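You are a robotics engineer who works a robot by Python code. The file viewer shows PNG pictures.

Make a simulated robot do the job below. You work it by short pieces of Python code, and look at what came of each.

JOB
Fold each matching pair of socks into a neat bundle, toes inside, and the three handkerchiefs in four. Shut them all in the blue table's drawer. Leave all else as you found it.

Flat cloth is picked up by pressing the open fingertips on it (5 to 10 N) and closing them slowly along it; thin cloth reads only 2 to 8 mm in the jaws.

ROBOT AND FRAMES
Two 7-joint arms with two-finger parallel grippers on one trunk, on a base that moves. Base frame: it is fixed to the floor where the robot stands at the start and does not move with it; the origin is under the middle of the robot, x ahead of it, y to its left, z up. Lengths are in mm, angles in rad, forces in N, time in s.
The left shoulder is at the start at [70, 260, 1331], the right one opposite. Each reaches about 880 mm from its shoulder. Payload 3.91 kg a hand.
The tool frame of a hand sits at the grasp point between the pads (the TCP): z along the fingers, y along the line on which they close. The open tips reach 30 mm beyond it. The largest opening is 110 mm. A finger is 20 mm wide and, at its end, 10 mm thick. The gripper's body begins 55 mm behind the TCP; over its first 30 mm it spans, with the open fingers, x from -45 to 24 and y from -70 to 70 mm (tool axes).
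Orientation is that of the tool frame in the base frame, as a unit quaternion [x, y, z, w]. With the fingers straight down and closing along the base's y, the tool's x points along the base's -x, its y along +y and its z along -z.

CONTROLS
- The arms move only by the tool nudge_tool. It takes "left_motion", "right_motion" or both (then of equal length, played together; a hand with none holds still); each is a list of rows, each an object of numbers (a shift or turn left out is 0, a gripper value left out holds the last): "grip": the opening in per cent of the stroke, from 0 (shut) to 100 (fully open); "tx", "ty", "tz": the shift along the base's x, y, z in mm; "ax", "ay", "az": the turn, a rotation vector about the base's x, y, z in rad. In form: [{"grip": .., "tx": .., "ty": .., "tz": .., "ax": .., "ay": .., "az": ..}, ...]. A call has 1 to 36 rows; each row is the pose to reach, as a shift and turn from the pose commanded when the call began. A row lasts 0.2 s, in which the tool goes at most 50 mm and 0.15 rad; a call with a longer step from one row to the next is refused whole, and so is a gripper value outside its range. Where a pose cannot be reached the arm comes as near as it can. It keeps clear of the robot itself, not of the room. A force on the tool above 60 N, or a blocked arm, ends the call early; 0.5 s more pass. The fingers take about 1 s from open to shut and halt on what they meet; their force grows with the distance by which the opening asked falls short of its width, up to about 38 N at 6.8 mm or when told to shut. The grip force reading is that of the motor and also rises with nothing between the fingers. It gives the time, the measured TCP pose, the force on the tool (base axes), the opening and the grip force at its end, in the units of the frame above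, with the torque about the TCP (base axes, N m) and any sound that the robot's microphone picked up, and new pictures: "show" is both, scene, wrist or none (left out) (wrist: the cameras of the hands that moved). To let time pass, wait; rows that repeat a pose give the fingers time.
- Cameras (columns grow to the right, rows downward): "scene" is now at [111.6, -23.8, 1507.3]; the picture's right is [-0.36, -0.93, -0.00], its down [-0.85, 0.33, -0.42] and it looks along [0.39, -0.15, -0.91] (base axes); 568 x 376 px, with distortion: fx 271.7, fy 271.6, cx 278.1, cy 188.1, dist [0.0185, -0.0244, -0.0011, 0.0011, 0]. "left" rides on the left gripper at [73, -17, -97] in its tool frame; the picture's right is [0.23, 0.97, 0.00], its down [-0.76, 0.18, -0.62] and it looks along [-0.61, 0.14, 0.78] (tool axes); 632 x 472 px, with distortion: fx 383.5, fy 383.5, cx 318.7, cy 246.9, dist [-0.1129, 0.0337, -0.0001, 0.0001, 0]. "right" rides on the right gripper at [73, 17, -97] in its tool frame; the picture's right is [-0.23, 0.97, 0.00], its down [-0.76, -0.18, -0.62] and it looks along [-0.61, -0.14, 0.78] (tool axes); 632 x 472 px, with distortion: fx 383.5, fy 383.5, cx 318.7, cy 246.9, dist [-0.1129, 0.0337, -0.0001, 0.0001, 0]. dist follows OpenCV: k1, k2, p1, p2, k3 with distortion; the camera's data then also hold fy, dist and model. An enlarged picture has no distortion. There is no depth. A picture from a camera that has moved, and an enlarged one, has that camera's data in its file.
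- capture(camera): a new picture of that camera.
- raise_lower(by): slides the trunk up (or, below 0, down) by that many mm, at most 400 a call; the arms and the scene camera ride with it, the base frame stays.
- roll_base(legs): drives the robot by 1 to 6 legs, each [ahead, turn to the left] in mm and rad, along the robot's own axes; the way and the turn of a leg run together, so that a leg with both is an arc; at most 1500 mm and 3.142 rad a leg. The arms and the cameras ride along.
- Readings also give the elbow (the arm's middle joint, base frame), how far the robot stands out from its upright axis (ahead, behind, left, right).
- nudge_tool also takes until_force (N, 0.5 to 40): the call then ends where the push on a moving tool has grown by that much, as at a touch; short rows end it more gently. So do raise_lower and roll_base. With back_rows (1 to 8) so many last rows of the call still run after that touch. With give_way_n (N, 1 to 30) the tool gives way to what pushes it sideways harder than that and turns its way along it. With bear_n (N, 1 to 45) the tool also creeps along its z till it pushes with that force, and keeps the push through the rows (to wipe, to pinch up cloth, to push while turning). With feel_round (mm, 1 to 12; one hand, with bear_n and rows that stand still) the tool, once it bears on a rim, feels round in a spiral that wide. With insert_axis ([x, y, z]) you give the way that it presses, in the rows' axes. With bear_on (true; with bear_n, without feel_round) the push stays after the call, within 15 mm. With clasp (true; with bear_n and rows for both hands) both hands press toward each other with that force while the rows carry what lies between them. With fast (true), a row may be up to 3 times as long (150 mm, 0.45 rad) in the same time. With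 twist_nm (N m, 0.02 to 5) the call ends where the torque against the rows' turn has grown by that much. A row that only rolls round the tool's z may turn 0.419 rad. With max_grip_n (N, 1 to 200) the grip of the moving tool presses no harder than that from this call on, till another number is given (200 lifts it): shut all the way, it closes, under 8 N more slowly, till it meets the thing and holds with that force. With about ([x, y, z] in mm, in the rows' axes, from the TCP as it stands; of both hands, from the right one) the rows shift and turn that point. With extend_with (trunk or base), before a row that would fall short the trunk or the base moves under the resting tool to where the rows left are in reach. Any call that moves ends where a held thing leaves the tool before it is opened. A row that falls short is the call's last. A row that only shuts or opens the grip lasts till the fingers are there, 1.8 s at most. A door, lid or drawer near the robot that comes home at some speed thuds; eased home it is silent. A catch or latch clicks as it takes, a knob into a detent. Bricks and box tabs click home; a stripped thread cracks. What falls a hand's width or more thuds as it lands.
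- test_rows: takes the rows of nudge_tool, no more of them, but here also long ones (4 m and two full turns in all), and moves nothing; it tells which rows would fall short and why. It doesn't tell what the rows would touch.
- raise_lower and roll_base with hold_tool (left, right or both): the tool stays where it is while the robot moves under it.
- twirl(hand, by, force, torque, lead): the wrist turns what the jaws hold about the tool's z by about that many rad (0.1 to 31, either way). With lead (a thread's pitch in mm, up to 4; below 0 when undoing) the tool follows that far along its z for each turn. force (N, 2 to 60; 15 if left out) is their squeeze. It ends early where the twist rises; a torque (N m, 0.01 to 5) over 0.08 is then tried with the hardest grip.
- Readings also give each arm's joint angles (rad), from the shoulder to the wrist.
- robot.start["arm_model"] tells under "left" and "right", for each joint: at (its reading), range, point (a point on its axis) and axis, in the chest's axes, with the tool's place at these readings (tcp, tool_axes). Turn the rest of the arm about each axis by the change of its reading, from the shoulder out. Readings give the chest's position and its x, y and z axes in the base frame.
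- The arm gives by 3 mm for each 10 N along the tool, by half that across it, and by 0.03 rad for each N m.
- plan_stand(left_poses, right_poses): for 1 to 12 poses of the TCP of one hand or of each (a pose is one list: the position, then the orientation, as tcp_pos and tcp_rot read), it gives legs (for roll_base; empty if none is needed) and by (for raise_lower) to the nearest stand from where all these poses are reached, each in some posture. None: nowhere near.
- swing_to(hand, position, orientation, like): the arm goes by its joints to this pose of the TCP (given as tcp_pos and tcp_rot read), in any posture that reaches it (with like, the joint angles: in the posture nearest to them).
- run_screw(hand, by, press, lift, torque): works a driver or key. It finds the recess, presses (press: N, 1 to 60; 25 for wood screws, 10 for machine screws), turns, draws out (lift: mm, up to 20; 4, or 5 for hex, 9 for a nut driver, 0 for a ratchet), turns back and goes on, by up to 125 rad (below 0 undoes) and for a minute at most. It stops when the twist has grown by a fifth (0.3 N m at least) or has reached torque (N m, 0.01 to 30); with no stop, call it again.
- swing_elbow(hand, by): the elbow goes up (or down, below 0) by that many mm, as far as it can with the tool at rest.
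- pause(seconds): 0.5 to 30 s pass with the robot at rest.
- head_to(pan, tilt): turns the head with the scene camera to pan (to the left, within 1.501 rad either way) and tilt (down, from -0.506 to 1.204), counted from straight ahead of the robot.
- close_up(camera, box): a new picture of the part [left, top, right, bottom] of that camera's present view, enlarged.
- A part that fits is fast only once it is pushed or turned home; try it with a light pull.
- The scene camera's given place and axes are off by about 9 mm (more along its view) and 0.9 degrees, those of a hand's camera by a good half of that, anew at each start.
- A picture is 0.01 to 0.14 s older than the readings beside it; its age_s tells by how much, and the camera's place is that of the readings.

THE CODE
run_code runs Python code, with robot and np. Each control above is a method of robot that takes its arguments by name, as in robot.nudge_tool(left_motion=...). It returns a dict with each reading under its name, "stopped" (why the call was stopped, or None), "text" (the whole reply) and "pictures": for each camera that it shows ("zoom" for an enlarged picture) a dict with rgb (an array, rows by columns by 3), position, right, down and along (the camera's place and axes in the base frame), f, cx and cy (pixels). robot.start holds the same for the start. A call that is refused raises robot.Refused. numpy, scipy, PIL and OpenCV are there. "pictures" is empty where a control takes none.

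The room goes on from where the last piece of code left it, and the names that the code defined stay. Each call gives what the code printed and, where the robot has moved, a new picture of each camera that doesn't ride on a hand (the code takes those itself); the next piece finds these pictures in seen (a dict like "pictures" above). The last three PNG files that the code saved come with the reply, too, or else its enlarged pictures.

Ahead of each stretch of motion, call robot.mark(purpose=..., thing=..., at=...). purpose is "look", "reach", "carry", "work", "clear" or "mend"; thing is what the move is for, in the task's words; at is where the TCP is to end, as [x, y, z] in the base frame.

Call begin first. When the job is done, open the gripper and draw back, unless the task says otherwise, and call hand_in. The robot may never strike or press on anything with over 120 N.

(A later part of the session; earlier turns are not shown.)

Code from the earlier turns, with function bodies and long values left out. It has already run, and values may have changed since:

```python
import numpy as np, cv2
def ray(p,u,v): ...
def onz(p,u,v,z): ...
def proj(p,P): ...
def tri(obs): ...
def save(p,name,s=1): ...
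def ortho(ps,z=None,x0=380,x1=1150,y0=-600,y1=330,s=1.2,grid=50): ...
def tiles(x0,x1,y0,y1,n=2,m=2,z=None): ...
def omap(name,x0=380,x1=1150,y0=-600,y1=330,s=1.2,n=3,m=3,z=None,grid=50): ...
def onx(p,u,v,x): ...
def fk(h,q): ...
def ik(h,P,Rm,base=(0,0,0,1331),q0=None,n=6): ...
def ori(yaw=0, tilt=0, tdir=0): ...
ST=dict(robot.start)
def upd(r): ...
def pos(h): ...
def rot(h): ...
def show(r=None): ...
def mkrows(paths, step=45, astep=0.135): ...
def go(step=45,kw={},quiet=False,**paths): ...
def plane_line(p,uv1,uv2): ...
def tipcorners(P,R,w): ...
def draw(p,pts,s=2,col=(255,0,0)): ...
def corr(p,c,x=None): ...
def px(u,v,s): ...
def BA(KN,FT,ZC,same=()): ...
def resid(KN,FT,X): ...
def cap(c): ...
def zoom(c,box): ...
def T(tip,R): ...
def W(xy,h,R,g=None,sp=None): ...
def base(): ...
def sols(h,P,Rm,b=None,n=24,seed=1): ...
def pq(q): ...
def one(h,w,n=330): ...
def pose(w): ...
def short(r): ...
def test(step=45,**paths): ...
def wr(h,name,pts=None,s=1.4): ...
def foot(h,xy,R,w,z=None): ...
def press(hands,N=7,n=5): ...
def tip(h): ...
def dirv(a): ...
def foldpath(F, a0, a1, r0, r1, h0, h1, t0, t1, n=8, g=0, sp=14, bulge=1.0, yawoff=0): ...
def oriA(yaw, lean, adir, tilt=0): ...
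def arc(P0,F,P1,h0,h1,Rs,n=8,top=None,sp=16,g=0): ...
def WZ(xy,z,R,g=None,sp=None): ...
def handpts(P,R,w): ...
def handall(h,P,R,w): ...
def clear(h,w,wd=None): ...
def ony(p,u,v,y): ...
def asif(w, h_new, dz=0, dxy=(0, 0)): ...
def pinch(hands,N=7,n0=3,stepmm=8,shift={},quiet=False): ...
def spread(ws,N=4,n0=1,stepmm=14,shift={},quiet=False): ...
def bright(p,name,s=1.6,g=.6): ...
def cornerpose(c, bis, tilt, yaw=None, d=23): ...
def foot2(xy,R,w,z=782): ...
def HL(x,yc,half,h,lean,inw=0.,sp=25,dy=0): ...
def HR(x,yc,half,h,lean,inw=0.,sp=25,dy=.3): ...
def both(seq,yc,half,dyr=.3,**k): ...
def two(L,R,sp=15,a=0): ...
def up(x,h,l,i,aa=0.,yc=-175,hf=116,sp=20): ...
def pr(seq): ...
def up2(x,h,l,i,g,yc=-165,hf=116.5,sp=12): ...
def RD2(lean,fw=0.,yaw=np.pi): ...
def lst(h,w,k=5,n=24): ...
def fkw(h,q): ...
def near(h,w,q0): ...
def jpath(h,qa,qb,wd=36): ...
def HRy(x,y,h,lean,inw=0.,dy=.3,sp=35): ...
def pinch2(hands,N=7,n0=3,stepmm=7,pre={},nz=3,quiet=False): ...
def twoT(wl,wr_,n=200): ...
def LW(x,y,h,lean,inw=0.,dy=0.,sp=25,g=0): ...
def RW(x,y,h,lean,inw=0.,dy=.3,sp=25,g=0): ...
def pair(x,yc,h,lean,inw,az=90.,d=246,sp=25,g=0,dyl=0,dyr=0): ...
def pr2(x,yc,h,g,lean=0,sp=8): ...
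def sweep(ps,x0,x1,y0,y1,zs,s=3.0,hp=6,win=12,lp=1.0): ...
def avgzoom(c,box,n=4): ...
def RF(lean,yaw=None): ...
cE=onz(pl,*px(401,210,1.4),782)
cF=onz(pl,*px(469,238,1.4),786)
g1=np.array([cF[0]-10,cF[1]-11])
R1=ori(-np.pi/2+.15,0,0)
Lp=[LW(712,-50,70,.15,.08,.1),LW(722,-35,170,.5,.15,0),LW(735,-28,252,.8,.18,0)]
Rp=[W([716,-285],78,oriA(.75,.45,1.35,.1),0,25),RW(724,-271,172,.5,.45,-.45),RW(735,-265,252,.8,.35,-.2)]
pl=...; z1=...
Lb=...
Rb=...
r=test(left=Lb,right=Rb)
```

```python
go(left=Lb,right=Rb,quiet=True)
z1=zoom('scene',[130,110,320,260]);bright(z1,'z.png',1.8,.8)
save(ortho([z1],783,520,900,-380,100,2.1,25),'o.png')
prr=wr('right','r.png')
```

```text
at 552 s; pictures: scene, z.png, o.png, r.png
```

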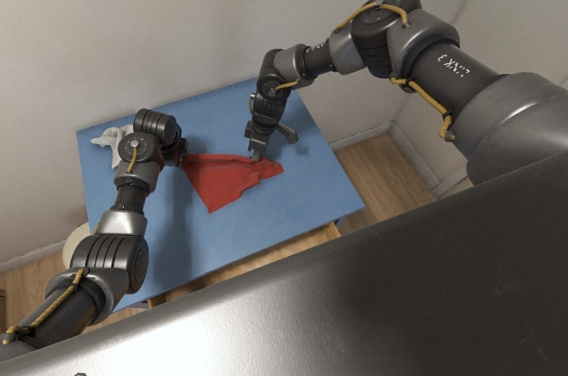

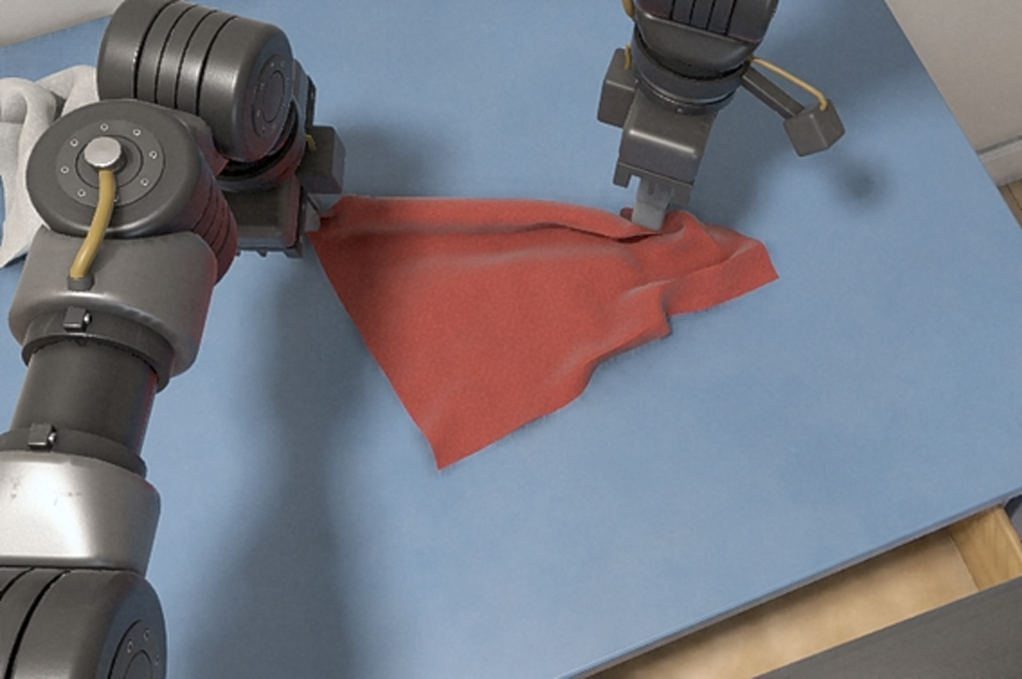

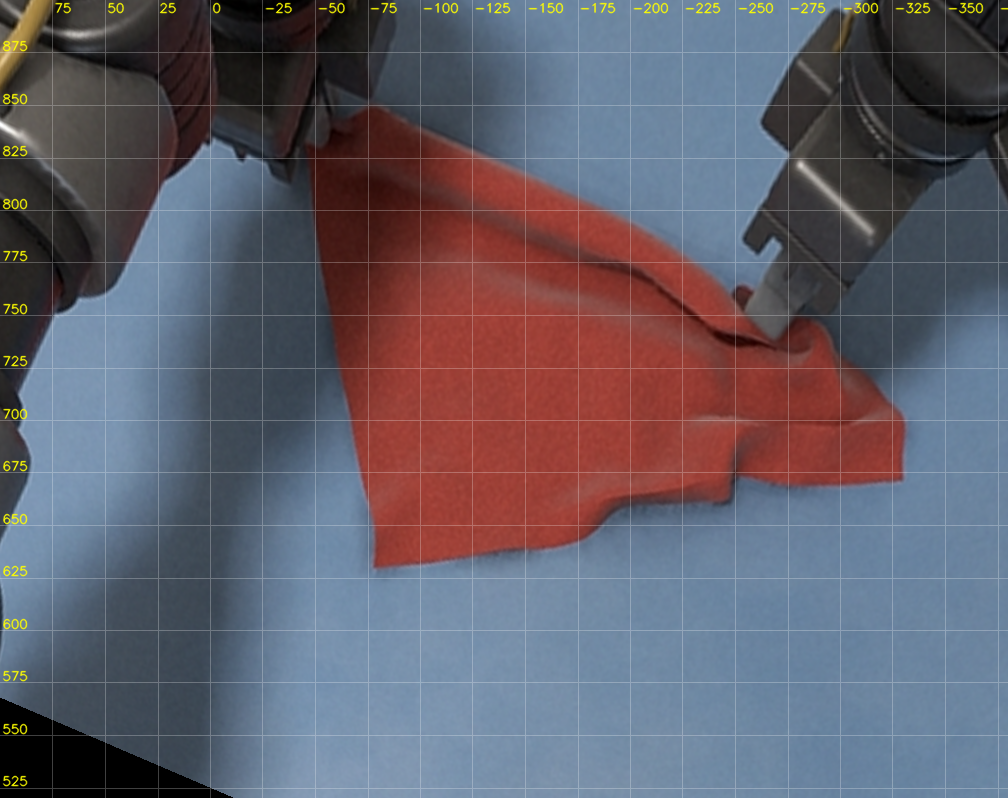

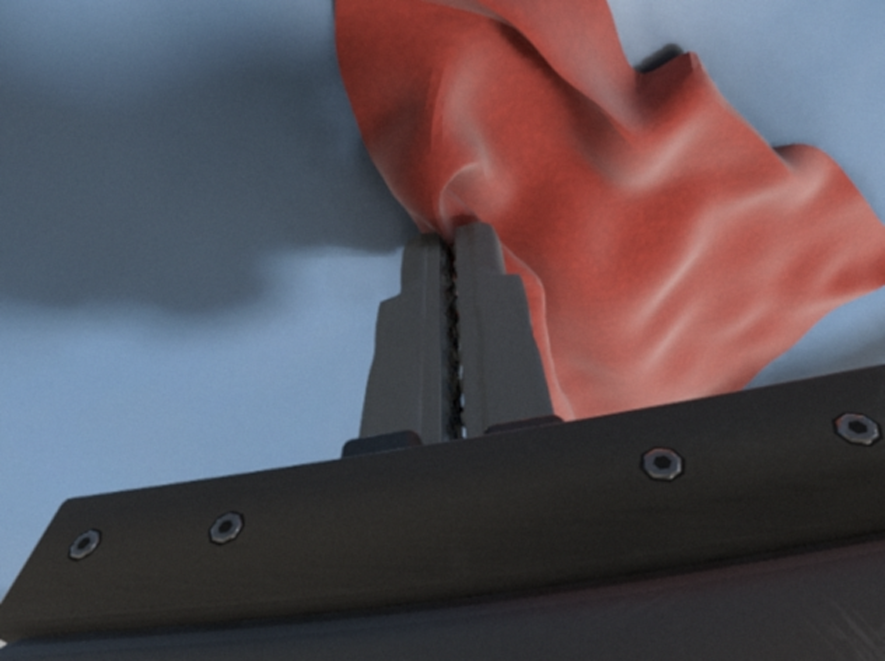

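```python
aL=np.radians(-84);aR=np.radians(92)
gL=np.array([630,-79.])+dirv(aL+np.pi/2)*22+dirv(aL)*11;gR=np.array([672,-329.])+dirv(aR-np.pi/2)*21+dirv(aR)*11
RL=ori(aL,0,0);RR=ori(aR,0,0)
Ld=[LW(838,-50,16,.25,0,-.4,4,g=14),LW(846,-46,48,.25,0,-.3,18,g=26),W([740,-60],62,ori(aL-.1,0,0),34,35),W(gL,36,RL,35,30)]
Rd=[RW(746,-266,22,-.2,.3,-.6,4,g=14),RW(762,-270,55,-.15,.25,-.5,18,g=26),W([730,-298],62,ori(aR-.2,.1,aR),34,35),W(gR,36,RR,35,30)]
r=test(left=Ld+[W(gL,8,RL,35)],right=Rd+[W(gR,8,RR,35)])
if 'every row' in r['text']:
    robot.mark(purpose='reach',thing='red handkerchief (two neighbouring corners)',at=[float(a) for a in W(gL,5,RL)[0]])
    go(left=Ld,right=Rd,quiet=True)
    pl=wr('left','l.png',foot2(gL,RL,35));prr=wr('right','r.png',foot2(gR,RR,35))
```

```text
13 rows: every row is in reach
at 555 s; pictures: scene, l.png, r.png
```

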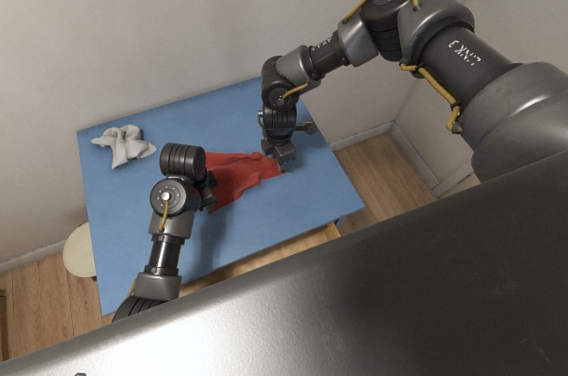

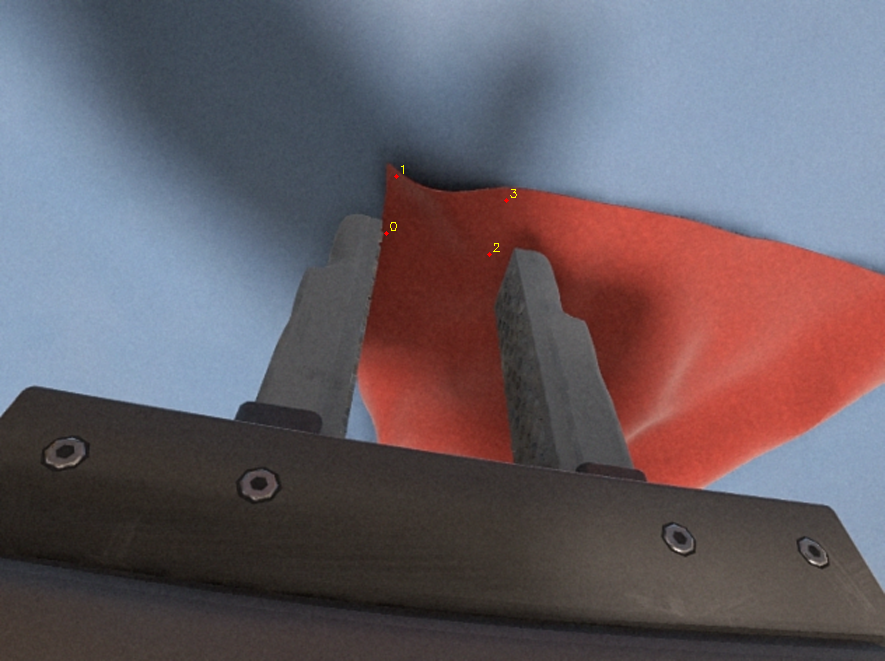

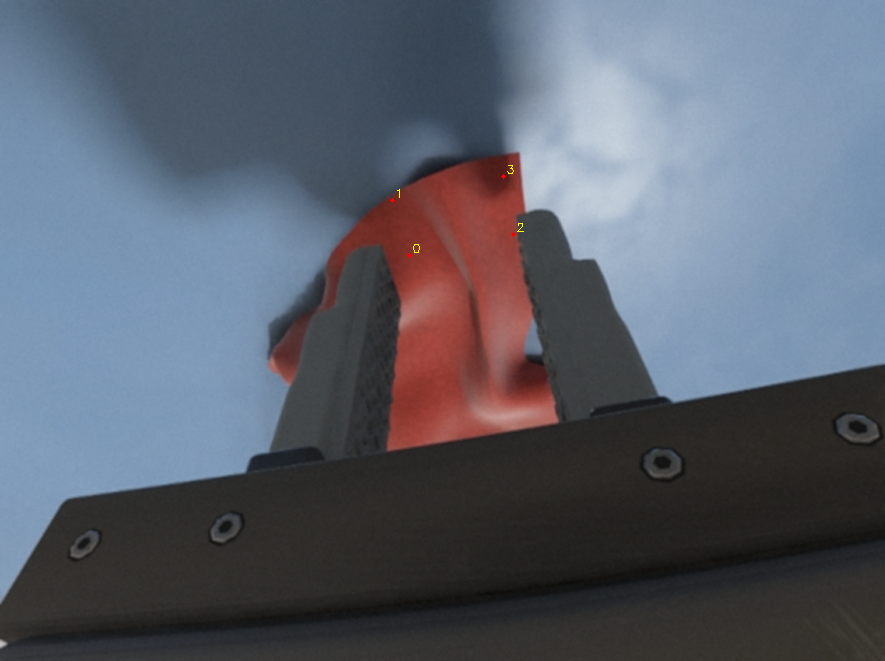

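```python
gL=gL+dirv(aL+np.pi/2)*2;gR=gR+np.array([-1.5,-1])
go(left=[W(gL,20,RL,35,16),W(gL,9,RL,35,10)],right=[W(gR,20,RR,32,16),W(gR,9,RR,32,10)],quiet=True)
pinch(['left','right'],N=8,n0=3,quiet=True)
wr('left','l.png');wr('right','r.png')
d0=np.linalg.norm(tip('left')-tip('right'));print(d0,ST['left_gripper_force'],ST['right_gripper_force'])
seq=[pair(680,-198,45,.1,0,98,d=236,sp=15),pair(705,-180,120,.4,.08,95,d=240),pair(750,-158,200,.65,.12,92,d=244,dyr=.05),pair(790,-148,262,.8,.15,90,d=245,dyr=.1)]
layF=[pair(790,-148,236,.75,.15,d=245,dyr=.1,sp=20),pair(730,-148,185,.6,.12,d=245,dyr=.1,sp=30),pair(650,-148,105,.45,.1,d=245,dyr=.1),pair(590,-148,45,.25,.05,d=245),pair(562,-148,11,0,0,d=245,sp=14)]
r=test(**pr(seq+layF))
```

```text
left tip [655.29 -87.83 781.2 ] w 2.2
right tip [ 690.94 -317.06  781.5 ] w 2.4
231.98227140373407 8.9 7.1
31 rows: every row is in reach
at 564 s; pictures: scene, l.png, r.png
```

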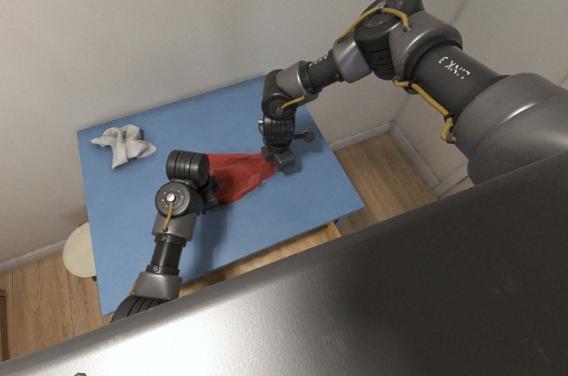

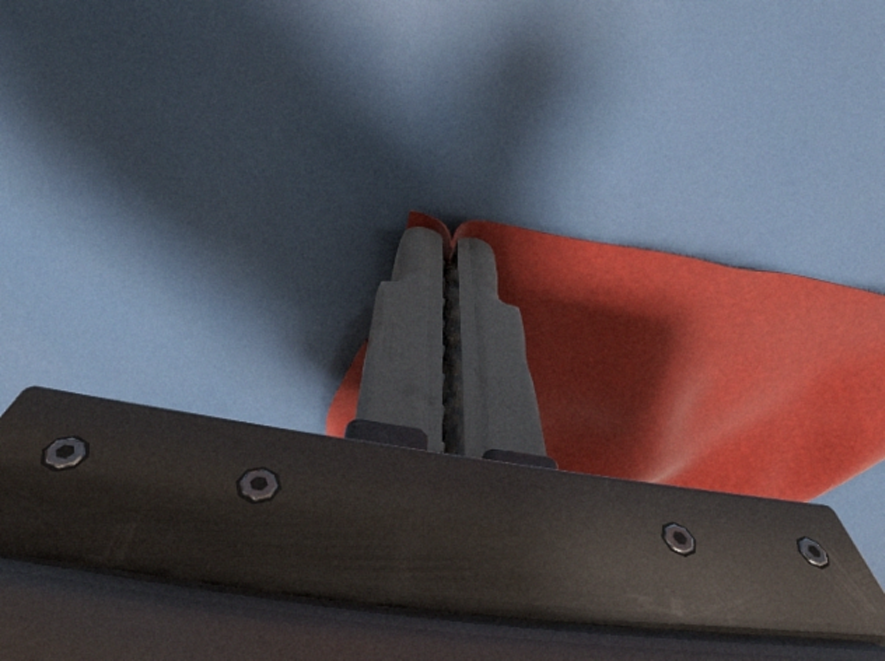

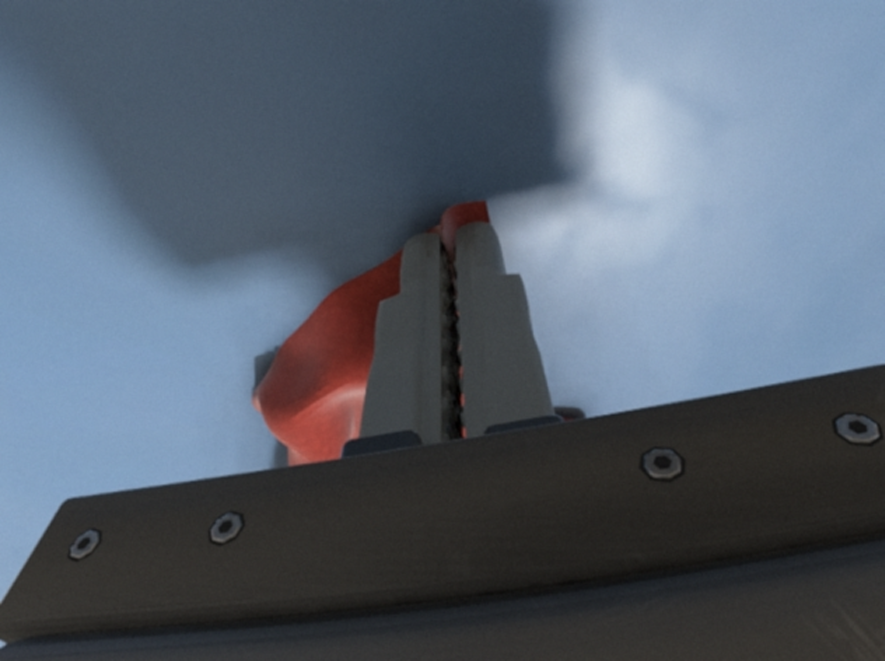

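```python
robot.mark(purpose='work',thing='red handkerchief (hang it open by two corners)',at=[float(a) for a in seq[-1][0][0]])
go(**pr(seq))
z1=zoom('scene',[110,70,300,220]);bright(z1,'z.png',1.8,.8)
pl=wr('left','l.png');prr=wr('right','r.png')
```

```text
left [ 768.9  -20.4 1056.5] z [0.71, -0.15, -0.69] y [0.7, 0.0, 0.72] F [-0.6 -0.8  0.4] w 2.2 gf 8.7 q [0.33, 0.05, -0.35, 2.11, -0.09, -1.61, -1.11]
right [ 769.3 -275.5 1057.1] z [0.7, 0.15, -0.7] y [-0.69, -0.1, -0.72] F [ 0.8 -0.3  0. ] w 2.4 gf 7.2 q [1.71, 0.4, -2.06, 2.04, -0.87, -0.84, 1.25]
base [202.8, -124.4, -0.052] chest [201.5, -128.1, 1330.6] t 567.1
at 570 s; pictures: scene, z.png, l.png, r.png
```

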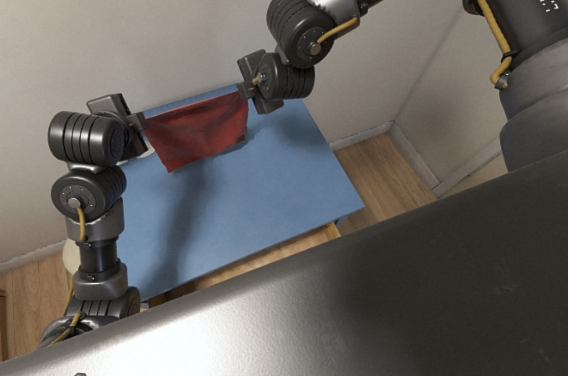

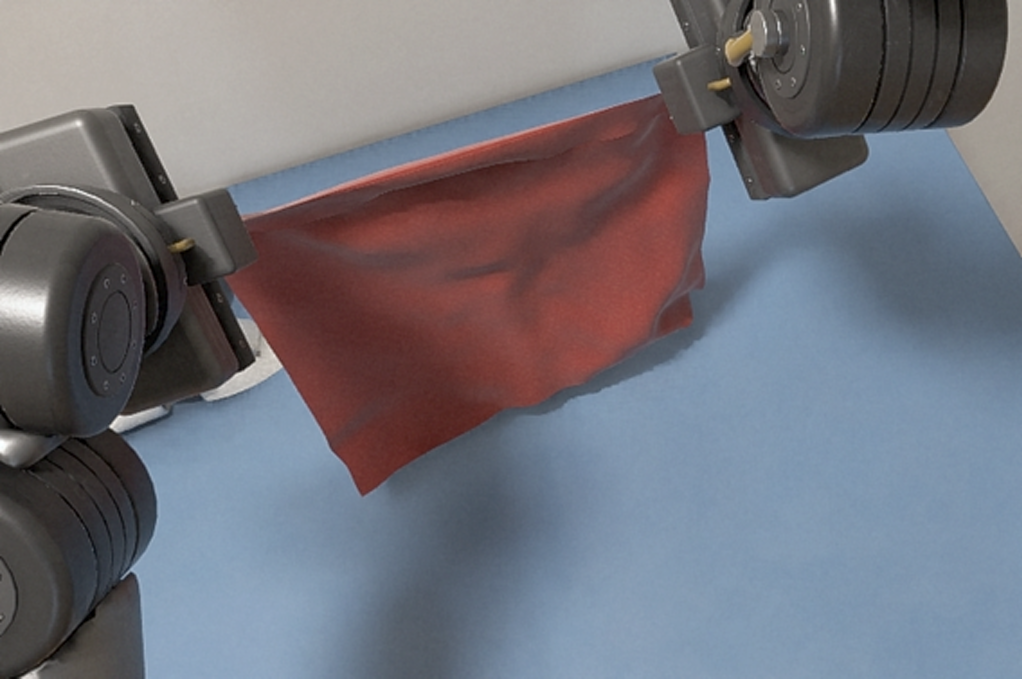

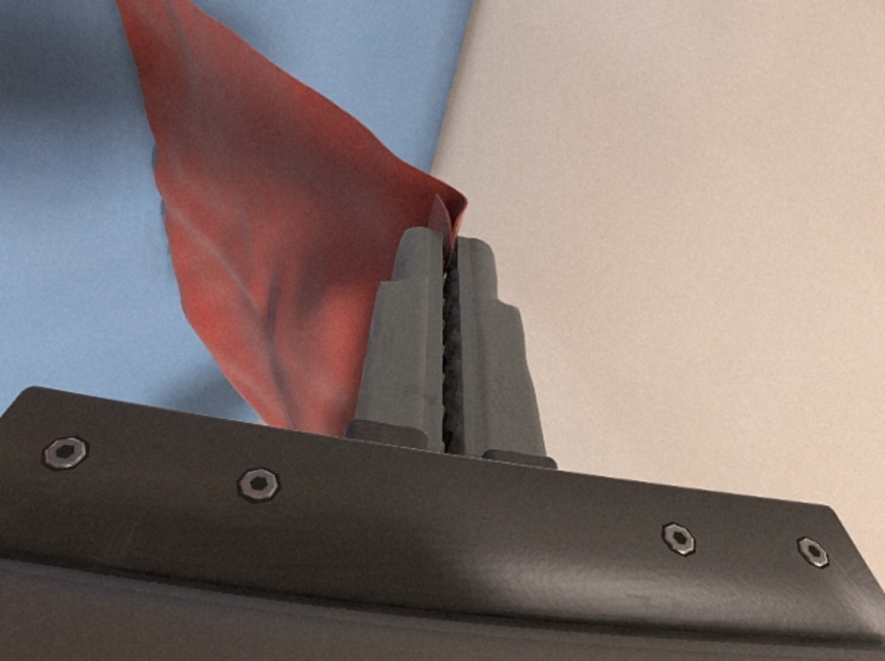

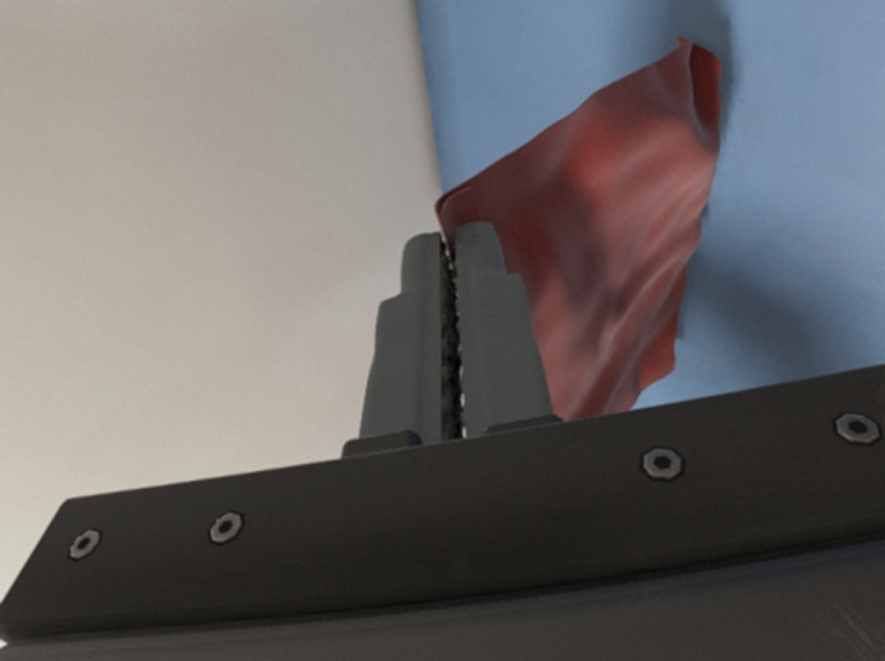

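```python
layF=[pair(782,-148,238,.75,.15,d=245,dyr=.1,sp=20),pair(725,-148,190,.6,.12,d=245,dyr=.1,sp=32),pair(648,-148,118,.3,.05,d=245,dyr=.05,sp=28),pair(585,-148,62,-.15,0,d=246),pair(556,-148,42,-.45,-.05,d=247,sp=16)]
r=test(**pr(layF))
if 'every row' in r['text']:
    robot.mark(purpose='work',thing='red handkerchief (lay it flat)',at=[float(a) for a in pair(556,-148,10,0,0)[0][0]])
    go(**pr(layF),quiet=True)
    z1=zoom('scene',[140,120,320,280]);bright(z1,'z.png',1.8,.8)
    pl=wr('left','l.png');prr=wr('right','r.png')
```

```text
16 rows: left hand would fall short: row 12, 13, 14, 15, 16 (row 12: joint 6 at its end; short by 18.0 mm and 0.122 rad; another posture of the arm reaches the last pose; )
at 574 s; pictures: scene
```

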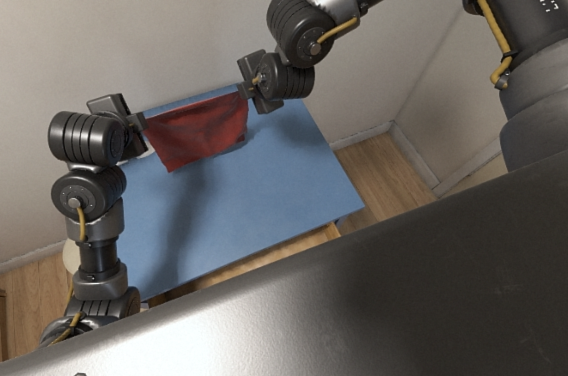

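```python
for dx,le in [(60,-.35),(60,-.25),(45,-.2),(60,-.15)]:
    layF=[pair(790+dx,-152,256,.8,.15,d=245,dyr=.1,sp=25),pair(782+dx,-152,236,.75,.15,d=245,dyr=.1,sp=20),pair(725+dx,-152,190,.6,.12,d=245,dyr=.1,sp=32),pair(648+dx,-152,118,.3,.05,d=245,dyr=.05,sp=28),pair(585+dx,-152,62,le*.3,0,d=246),pair(556+dx,-152,40,le,0,d=247,sp=16)]
    print(dx,le,end=' ');r=test(**pr(layF+[pair(560+dx,-152,12,le,0,d=247,sp=16)]))
    if 'every row' in r['text']: break
```

```text
60 -0.35 21 rows: left hand would fall short: row 16, 17, 18, 19, 20, 21 (row 16: joint 6 at its end; short by 16.0 mm and 0.087 rad; another posture of the arm reaches the last pose; )
60 -0.25 21 rows: left hand would fall short: row 16, 17, 18, 19, 20 (row 16: joint 6 at its end; short by 9.0 mm and 0.052 rad; another posture of the arm reaches the last pose; )
45 -0.2 20 rows: left hand would fall short: row 15, 16, 17, 18, 19 (row 15: joint 6 at its end; short by 8.0 mm and 0.052 rad; another posture of the arm reaches the last pose; )
60 -0.15 21 rows: left hand would fall short: row 17, 18, 19 (row 17: joint 6 at its end; short by 9.0 mm and 0.035 rad; another posture of the arm reaches the last pose; )
at 574 s; pictures: scene
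```

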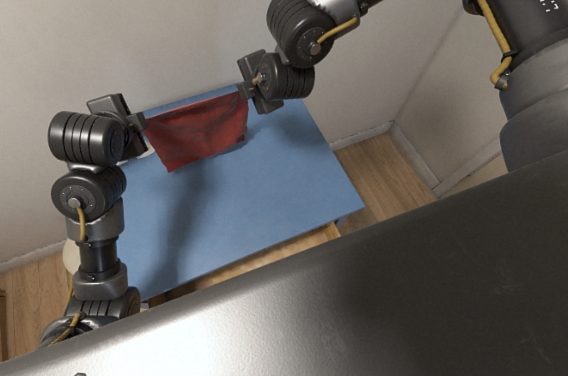

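```python
qL=np.array(ST['left_joint angles']);print(ST['left_elbow'],ST['right_elbow'])
w=(pos('left'),rot('left'));q=qL.copy()
for k in range(9):
    q0=q.copy();q0[2]-=.25;q,e=near('left',w,q0);print(q,round(e,1),np.round(fkw('left',q)[2][3]))
print('targets')
for w in [pair(556,-148,40,-.4,0)[0],pair(460,-148,100,.2,0)[0]]:
    lst('left',w,6,30);print()
```

```text
[434.0, 129.0, 982.0] [609.0, -532.0, 1366.0]
[ 0.34  0.08 -0.4   2.11 -0.   -1.61 -1.15] 0.0 [437. 137. 983.]
[ 0.35  0.1  -0.44  2.11  0.08 -1.61 -1.18] 0.0 [441. 145. 985.]
[ 0.36  0.12 -0.48  2.11  0.17 -1.61 -1.21] 0.0 [445. 153. 988.]
[ 0.38  0.15 -0.53  2.11  0.25 -1.61 -1.25] 0.0 [450. 160. 991.]
[ 0.39  0.17 -0.57  2.11  0.34 -1.61 -1.28] 0.0 [455. 167. 994.]
[ 0.41  0.19 -0.62  2.11  0.42 -1.62 -1.32] 0.0 [460. 174. 997.]
[ 0.43  0.21 -0.67  2.11  0.51 -1.62 -1.35] 0.0 [ 466.  181. 1002.]
[ 0.46  0.23 -0.72  2.11  0.6  -1.62 -1.39] 0.0 [ 473.  187. 1006.]
[ 0.48  0.25 -0.77  2.1   0.69 -1.63 -1.42] 0.0 [ 480.  193. 1012.]
targets
   [ 1.53  0.05 -2.54  1.7  -0.58  0.25  1.65]
   [ 1.36  0.2  -2.18  1.66 -0.97  0.14  1.49]
   [ 1.15  0.28 -1.8   1.6  -1.32 -0.02  1.36]
   [ 1.13  0.29 -1.75  1.59 -1.36 -0.04  1.34]
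   [ 1.09  0.29 -1.68  1.57 -1.42 -0.08  1.32]
   [ 1.08  0.3  -1.66  1.57 -1.44 -0.09  1.32]

   [-0.44 -0.38 -0.04  2.42 -1.11 -1.95 -0.64]
   [ 1.4  -0.29 -2.4   2.43 -1.38 -0.76  2.84]
   [ 1.37 -0.26 -2.36  2.43 -1.44 -0.75  2.84]
   [ 0.87  0.34 -2.24  2.42  1.08 -1.95 -0.33]
   [ 0.45  0.47 -1.65  2.41  0.56 -1.99 -0.41]
   [ 0.4   0.48 -1.57  2.41  0.5  -1.99 -0.41]
at 574 s; pictures: none, as the robot has not moved
```

```python
dx=45
layF=[pair(786+dx,-152,254,.8,.15,d=245,dyr=.1,sp=25),pair(778+dx,-152,236,.75,.15,d=245,dyr=.1,sp=20),pair(722+dx,-152,190,.6,.12,d=245,dyr=.1,sp=32),pair(648+dx,-152,118,.35,.05,d=245,dyr=.05,sp=28),pair(588+dx,-152,62,.1,0,d=246),pair(562+dx,-152,38,0,-.08,d=247,sp=16)]
r=test(**pr(layF))
if 'every row' in r['text']:
    robot.mark(purpose='work',thing='red handkerchief (lay it flat)',at=[float(a) for a in pair(600,-152,10,0,0)[0][0]])
    go(**pr(layF),quiet=True)
    z1=zoom('scene',[140,110,320,270]);bright(z1,'z.png',1.8,.8)
    pl=wr('left','l.png');prr=wr('right','r.png')
```

```text
17 rows: every row is in reach
at 578 s; pictures: scene, z.png, l.png, r.png
```

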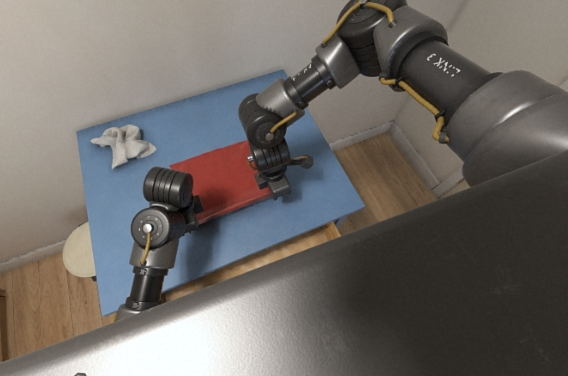

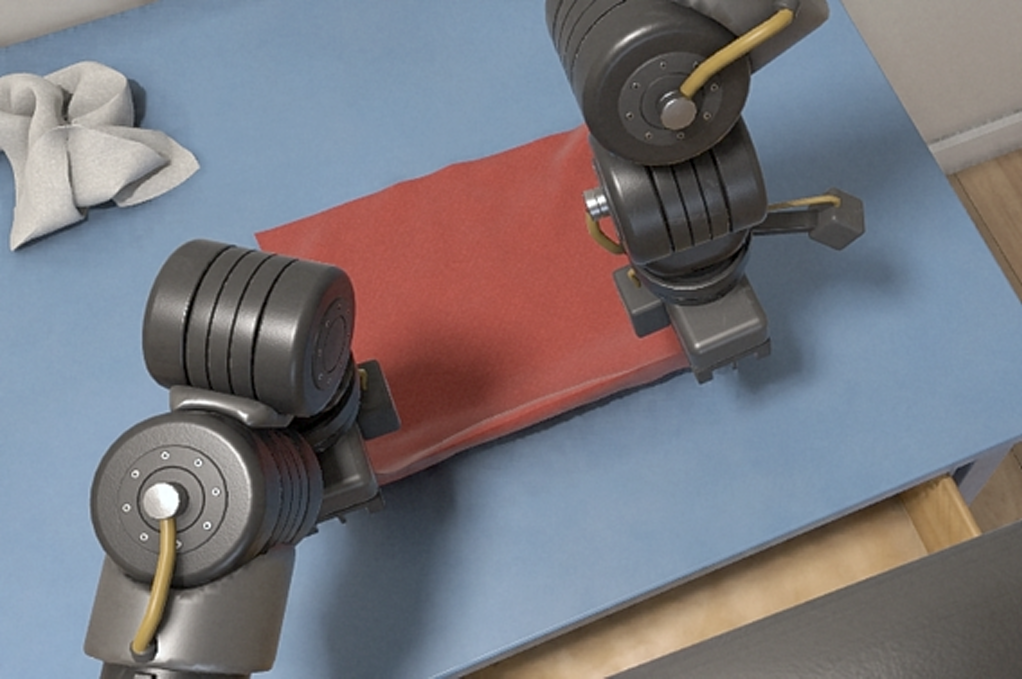

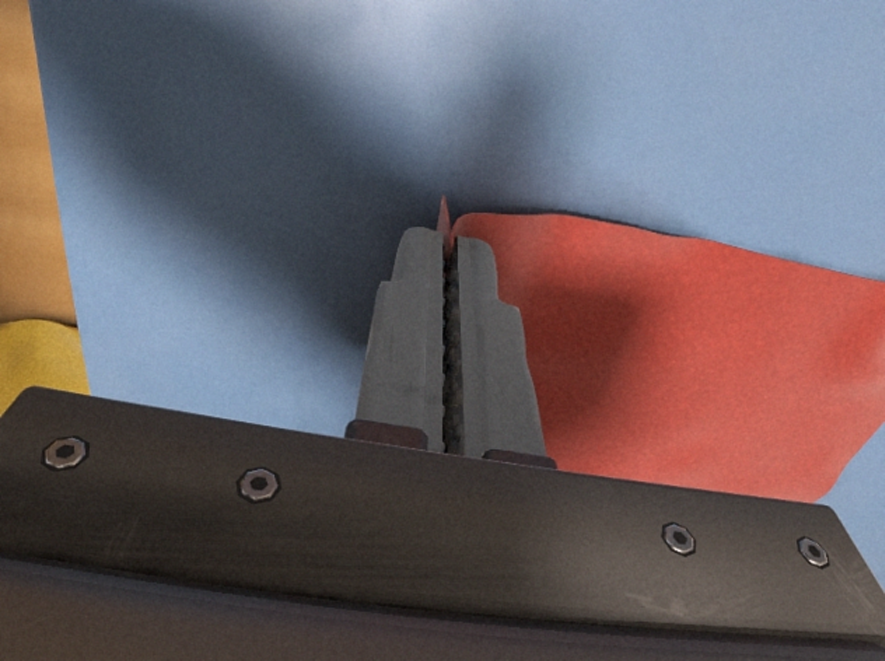

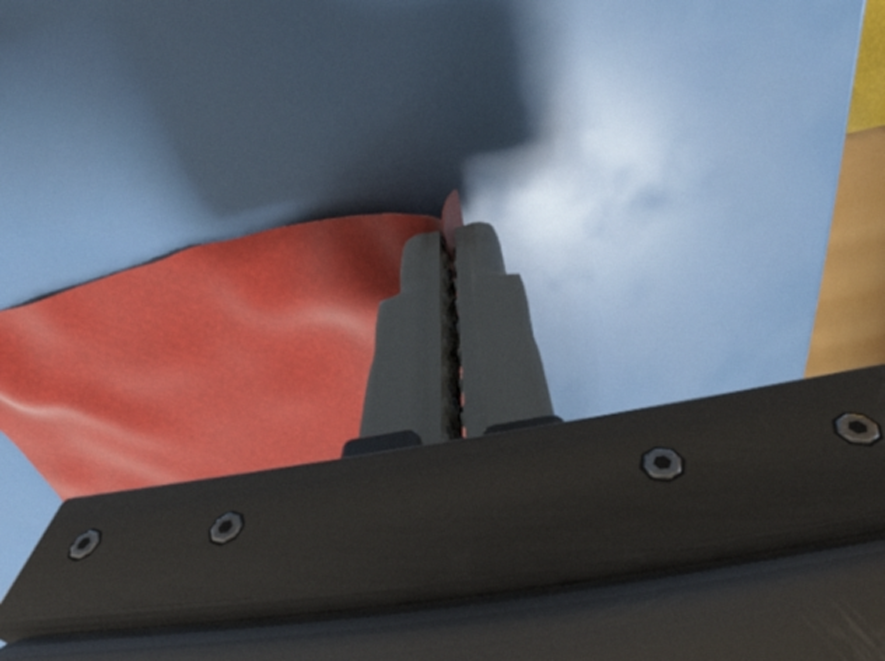

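```python
z2=avgzoom('scene',[200,190,270,232],3);bright(z2,'z0.png',1.6,.6)
fin=[pair(598,-152,27,0,-.08,d=247,sp=8),pair(612,-152,17,-.04,-.05,d=247,sp=8),pair(630,-152,10,-.08,0,d=247,sp=8)]
r=test(**pr(fin))
if 'every row' not in r['text']:
    fin=[pair(600,-152,27,0.02,-.04,d=247,sp=8),pair(614,-152,17,0,0,d=247,sp=8),pair(632,-152,10,0,0,d=247,sp=8)];r=test(**pr(fin))
go(**pr(fin),quiet=True)
z2=avgzoom('scene',[190,170,290,240],3);bright(z2,'z.png',1.6,.6)
pl=wr('left','l.png')
```

```text
8 rows: every row is in reach
at 580 s; pictures: scene, z0.png, z.png, l.png
```

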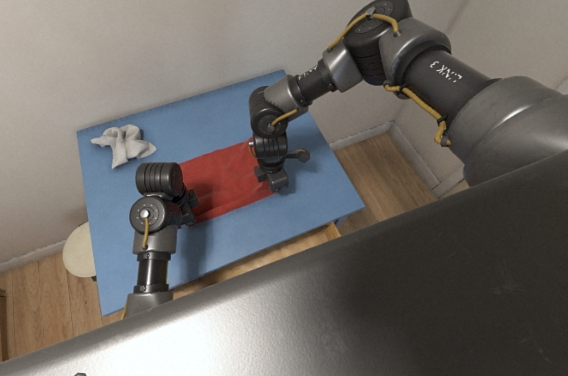

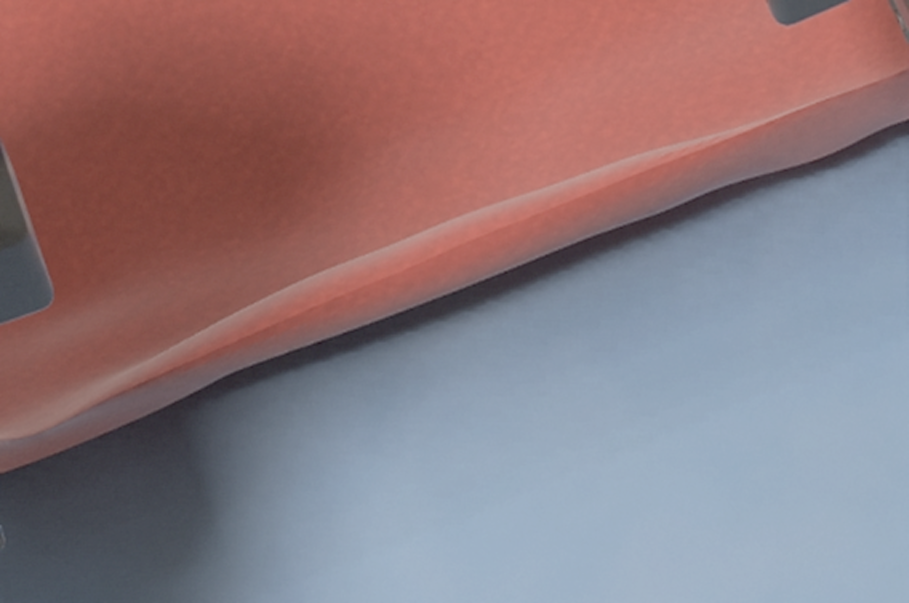

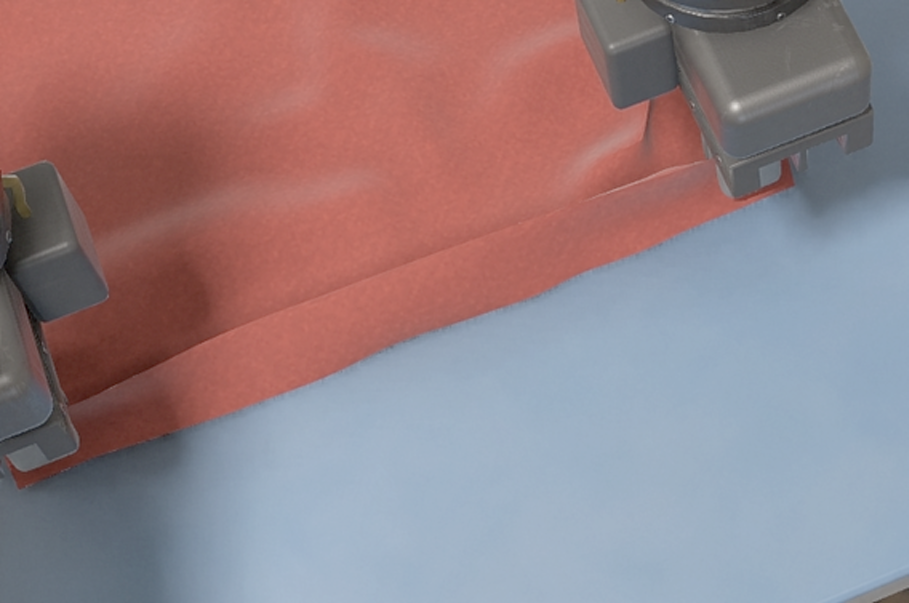

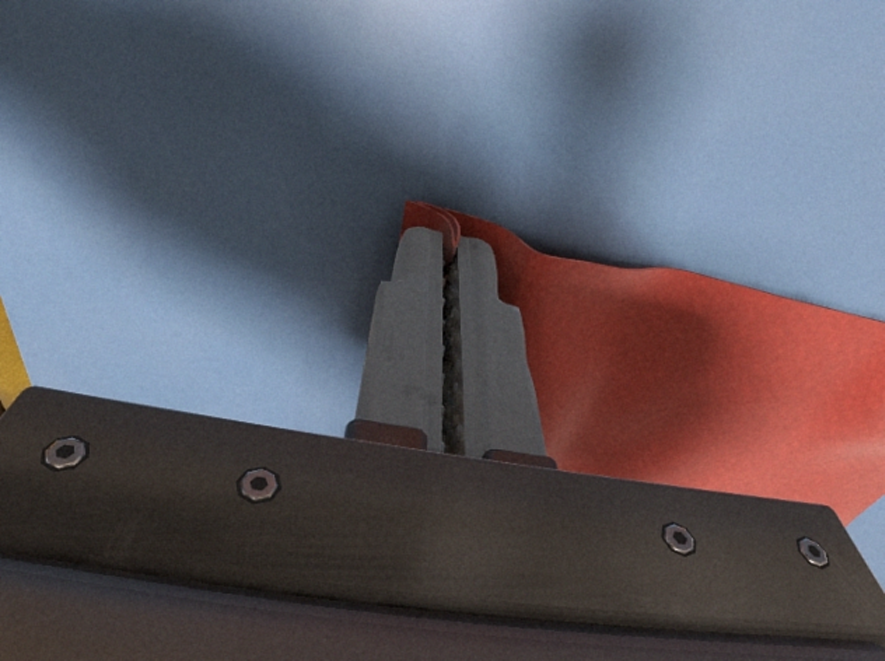

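```python
fin2=[pair(590,-152,10,0.02,0,d=247,sp=10),pair(584,-152,10,0.04,0,d=247,sp=3,g=14),pair(566,-152,11,0.08,0,d=247,sp=7,g=18),pair(575,-152,50,0.12,0,d=262,sp=22,g=30),pair(690,-152,62,0.05,0,d=300,sp=35,g=40)]
r=test(**pr(fin2))
if 'every row' in r['text']:
    go(**pr(fin2[:1]),quiet=True)
    z2=avgzoom('scene',[190,175,290,245],2);bright(z2,'z0.png',1.4,.6);wr('left','l.png')
```

```text
17 rows: every row is in reach
at 582 s; pictures: scene, z0.png, l.png
```

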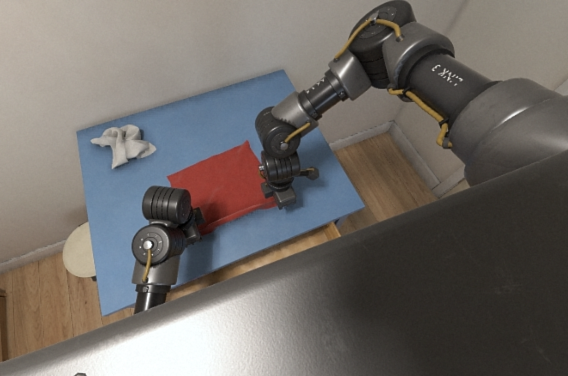

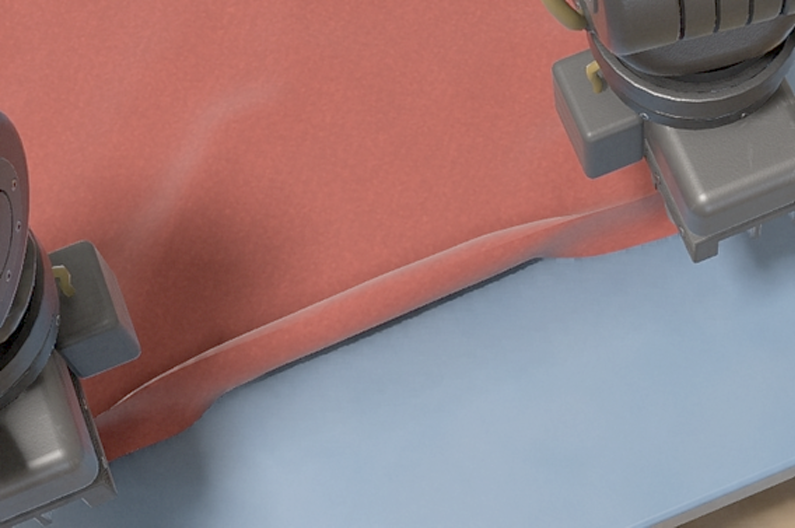

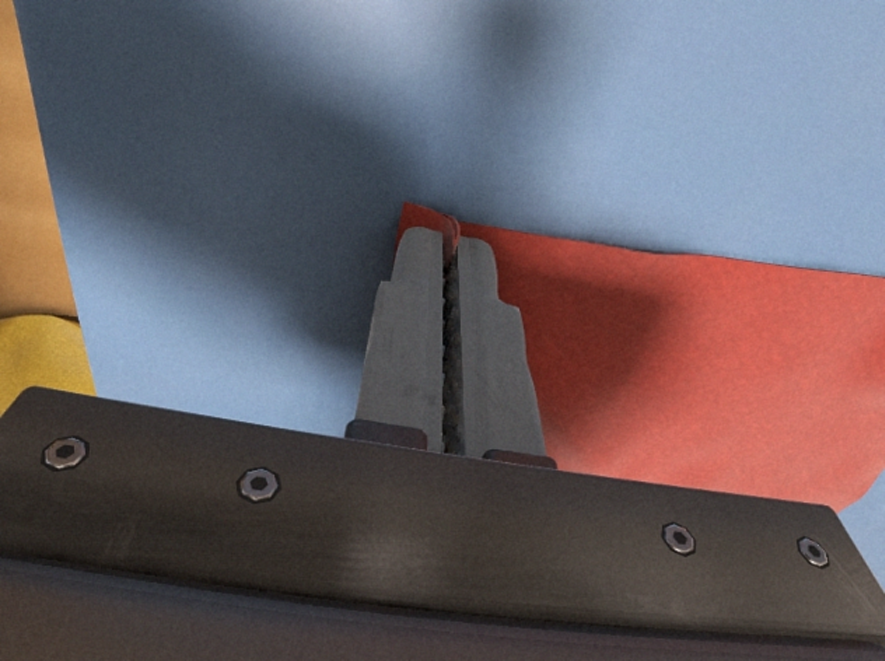

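```python
go(**pr([pair(612,-152,9,-.06,0,d=247,sp=8)]),quiet=True)
spread({'left':46,'right':46},N=5,n0=3,stepmm=8,shift={'left':(21,0),'right':(21,0)},quiet=True)
z2=avgzoom('scene',[190,165,290,240],2);bright(z2,'z0.png',1.4,.6);wr('left','l.png');wr('right','r.png')
```

```text
left tip [631.59 -28.3  782.84]
right tip [ 632.45 -275.34  783.25]
at 586 s; pictures: scene, z0.png, l.png, r.png
```

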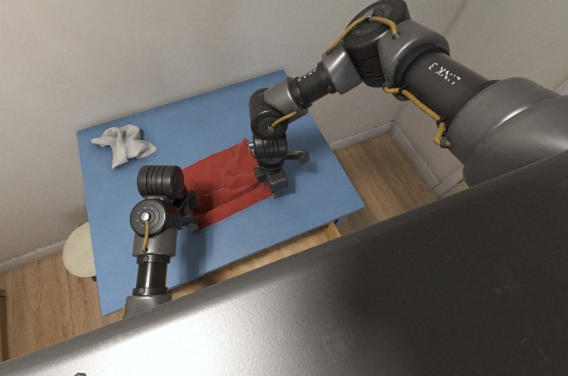

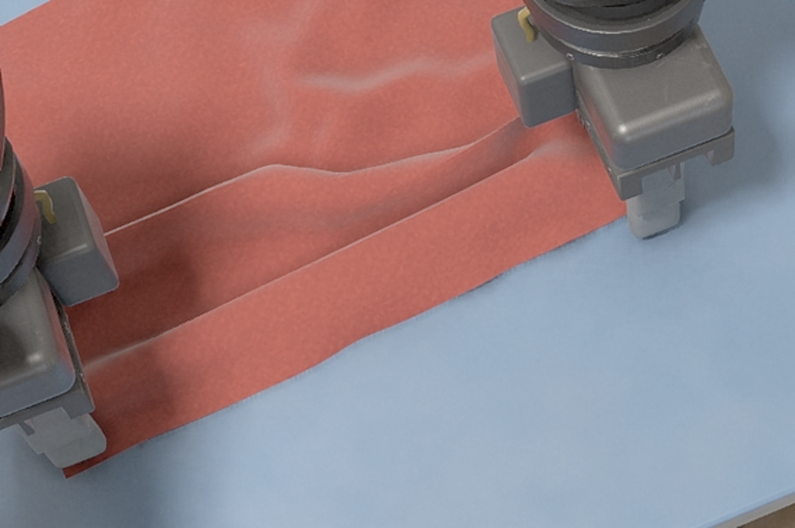

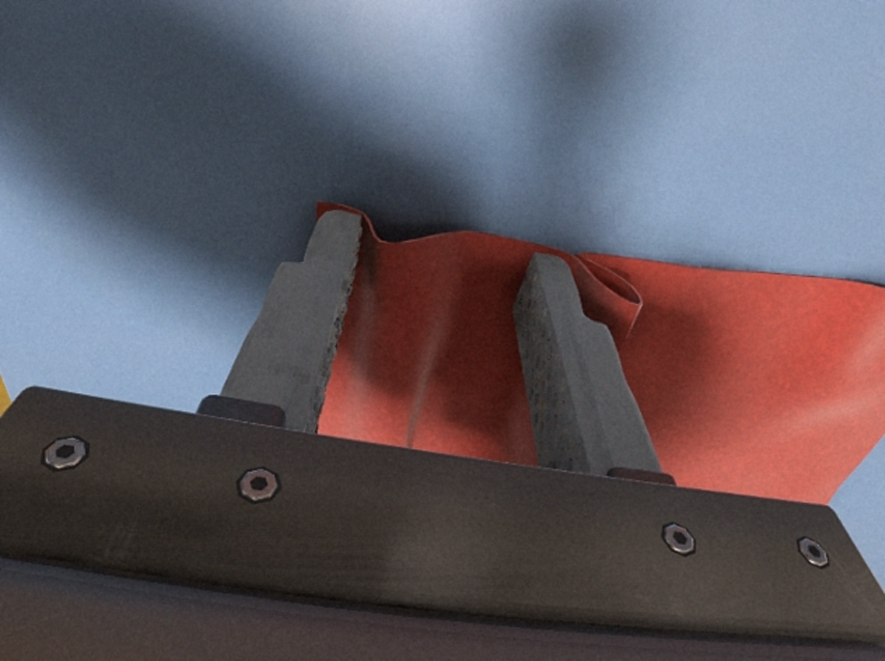

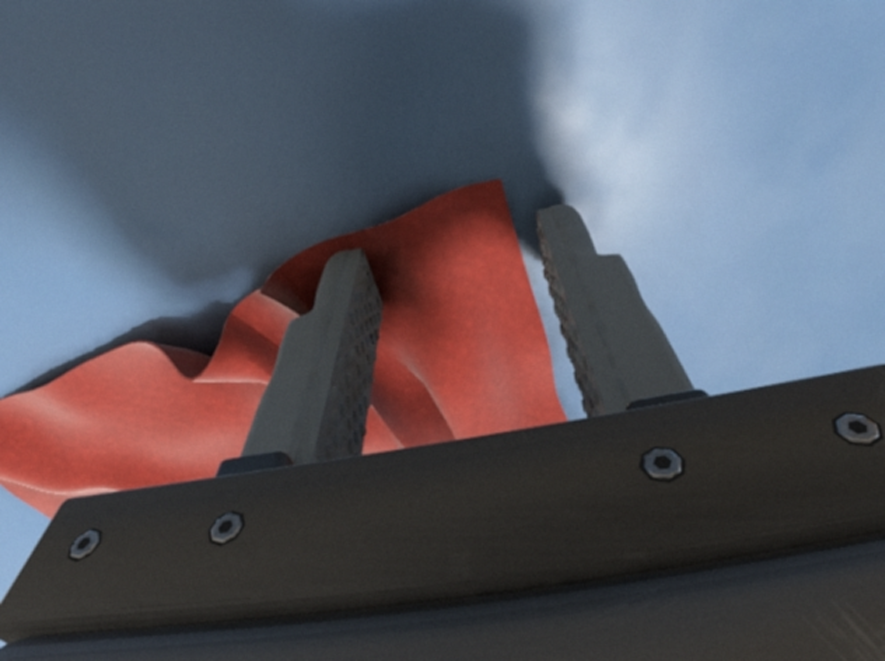

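```python
rows=[{'tx':-9.*k} for k in range(1,8)]
r=upd(robot.nudge_tool(left_motion=rows,right_motion=rows,bear_n=4))
up_=[pair(575,-152,45,0.1,0,d=250,sp=20,g=42),pair(672,-152,58,0.05,0,d=300,sp=35,g=42)]
r=test(**pr(up_))
go(**pr(up_),quiet=True)
z1=avgzoom('scene',[150,125,310,260],2);bright(z1,'z.png',1.8,.8)
pl=cap('left');prr=cap('right')
save(np.hstack([ortho([pl],782,500,860,-110,40,2.4,25),ortho([z1],782,500,860,-330,20,2.4,25),ortho([prr],782,500,860,-340,-190,2.4,25)]),'o.png')
```

```text
5 rows: every row is in reach
at 589 s; pictures: scene, z.png, o.png
```

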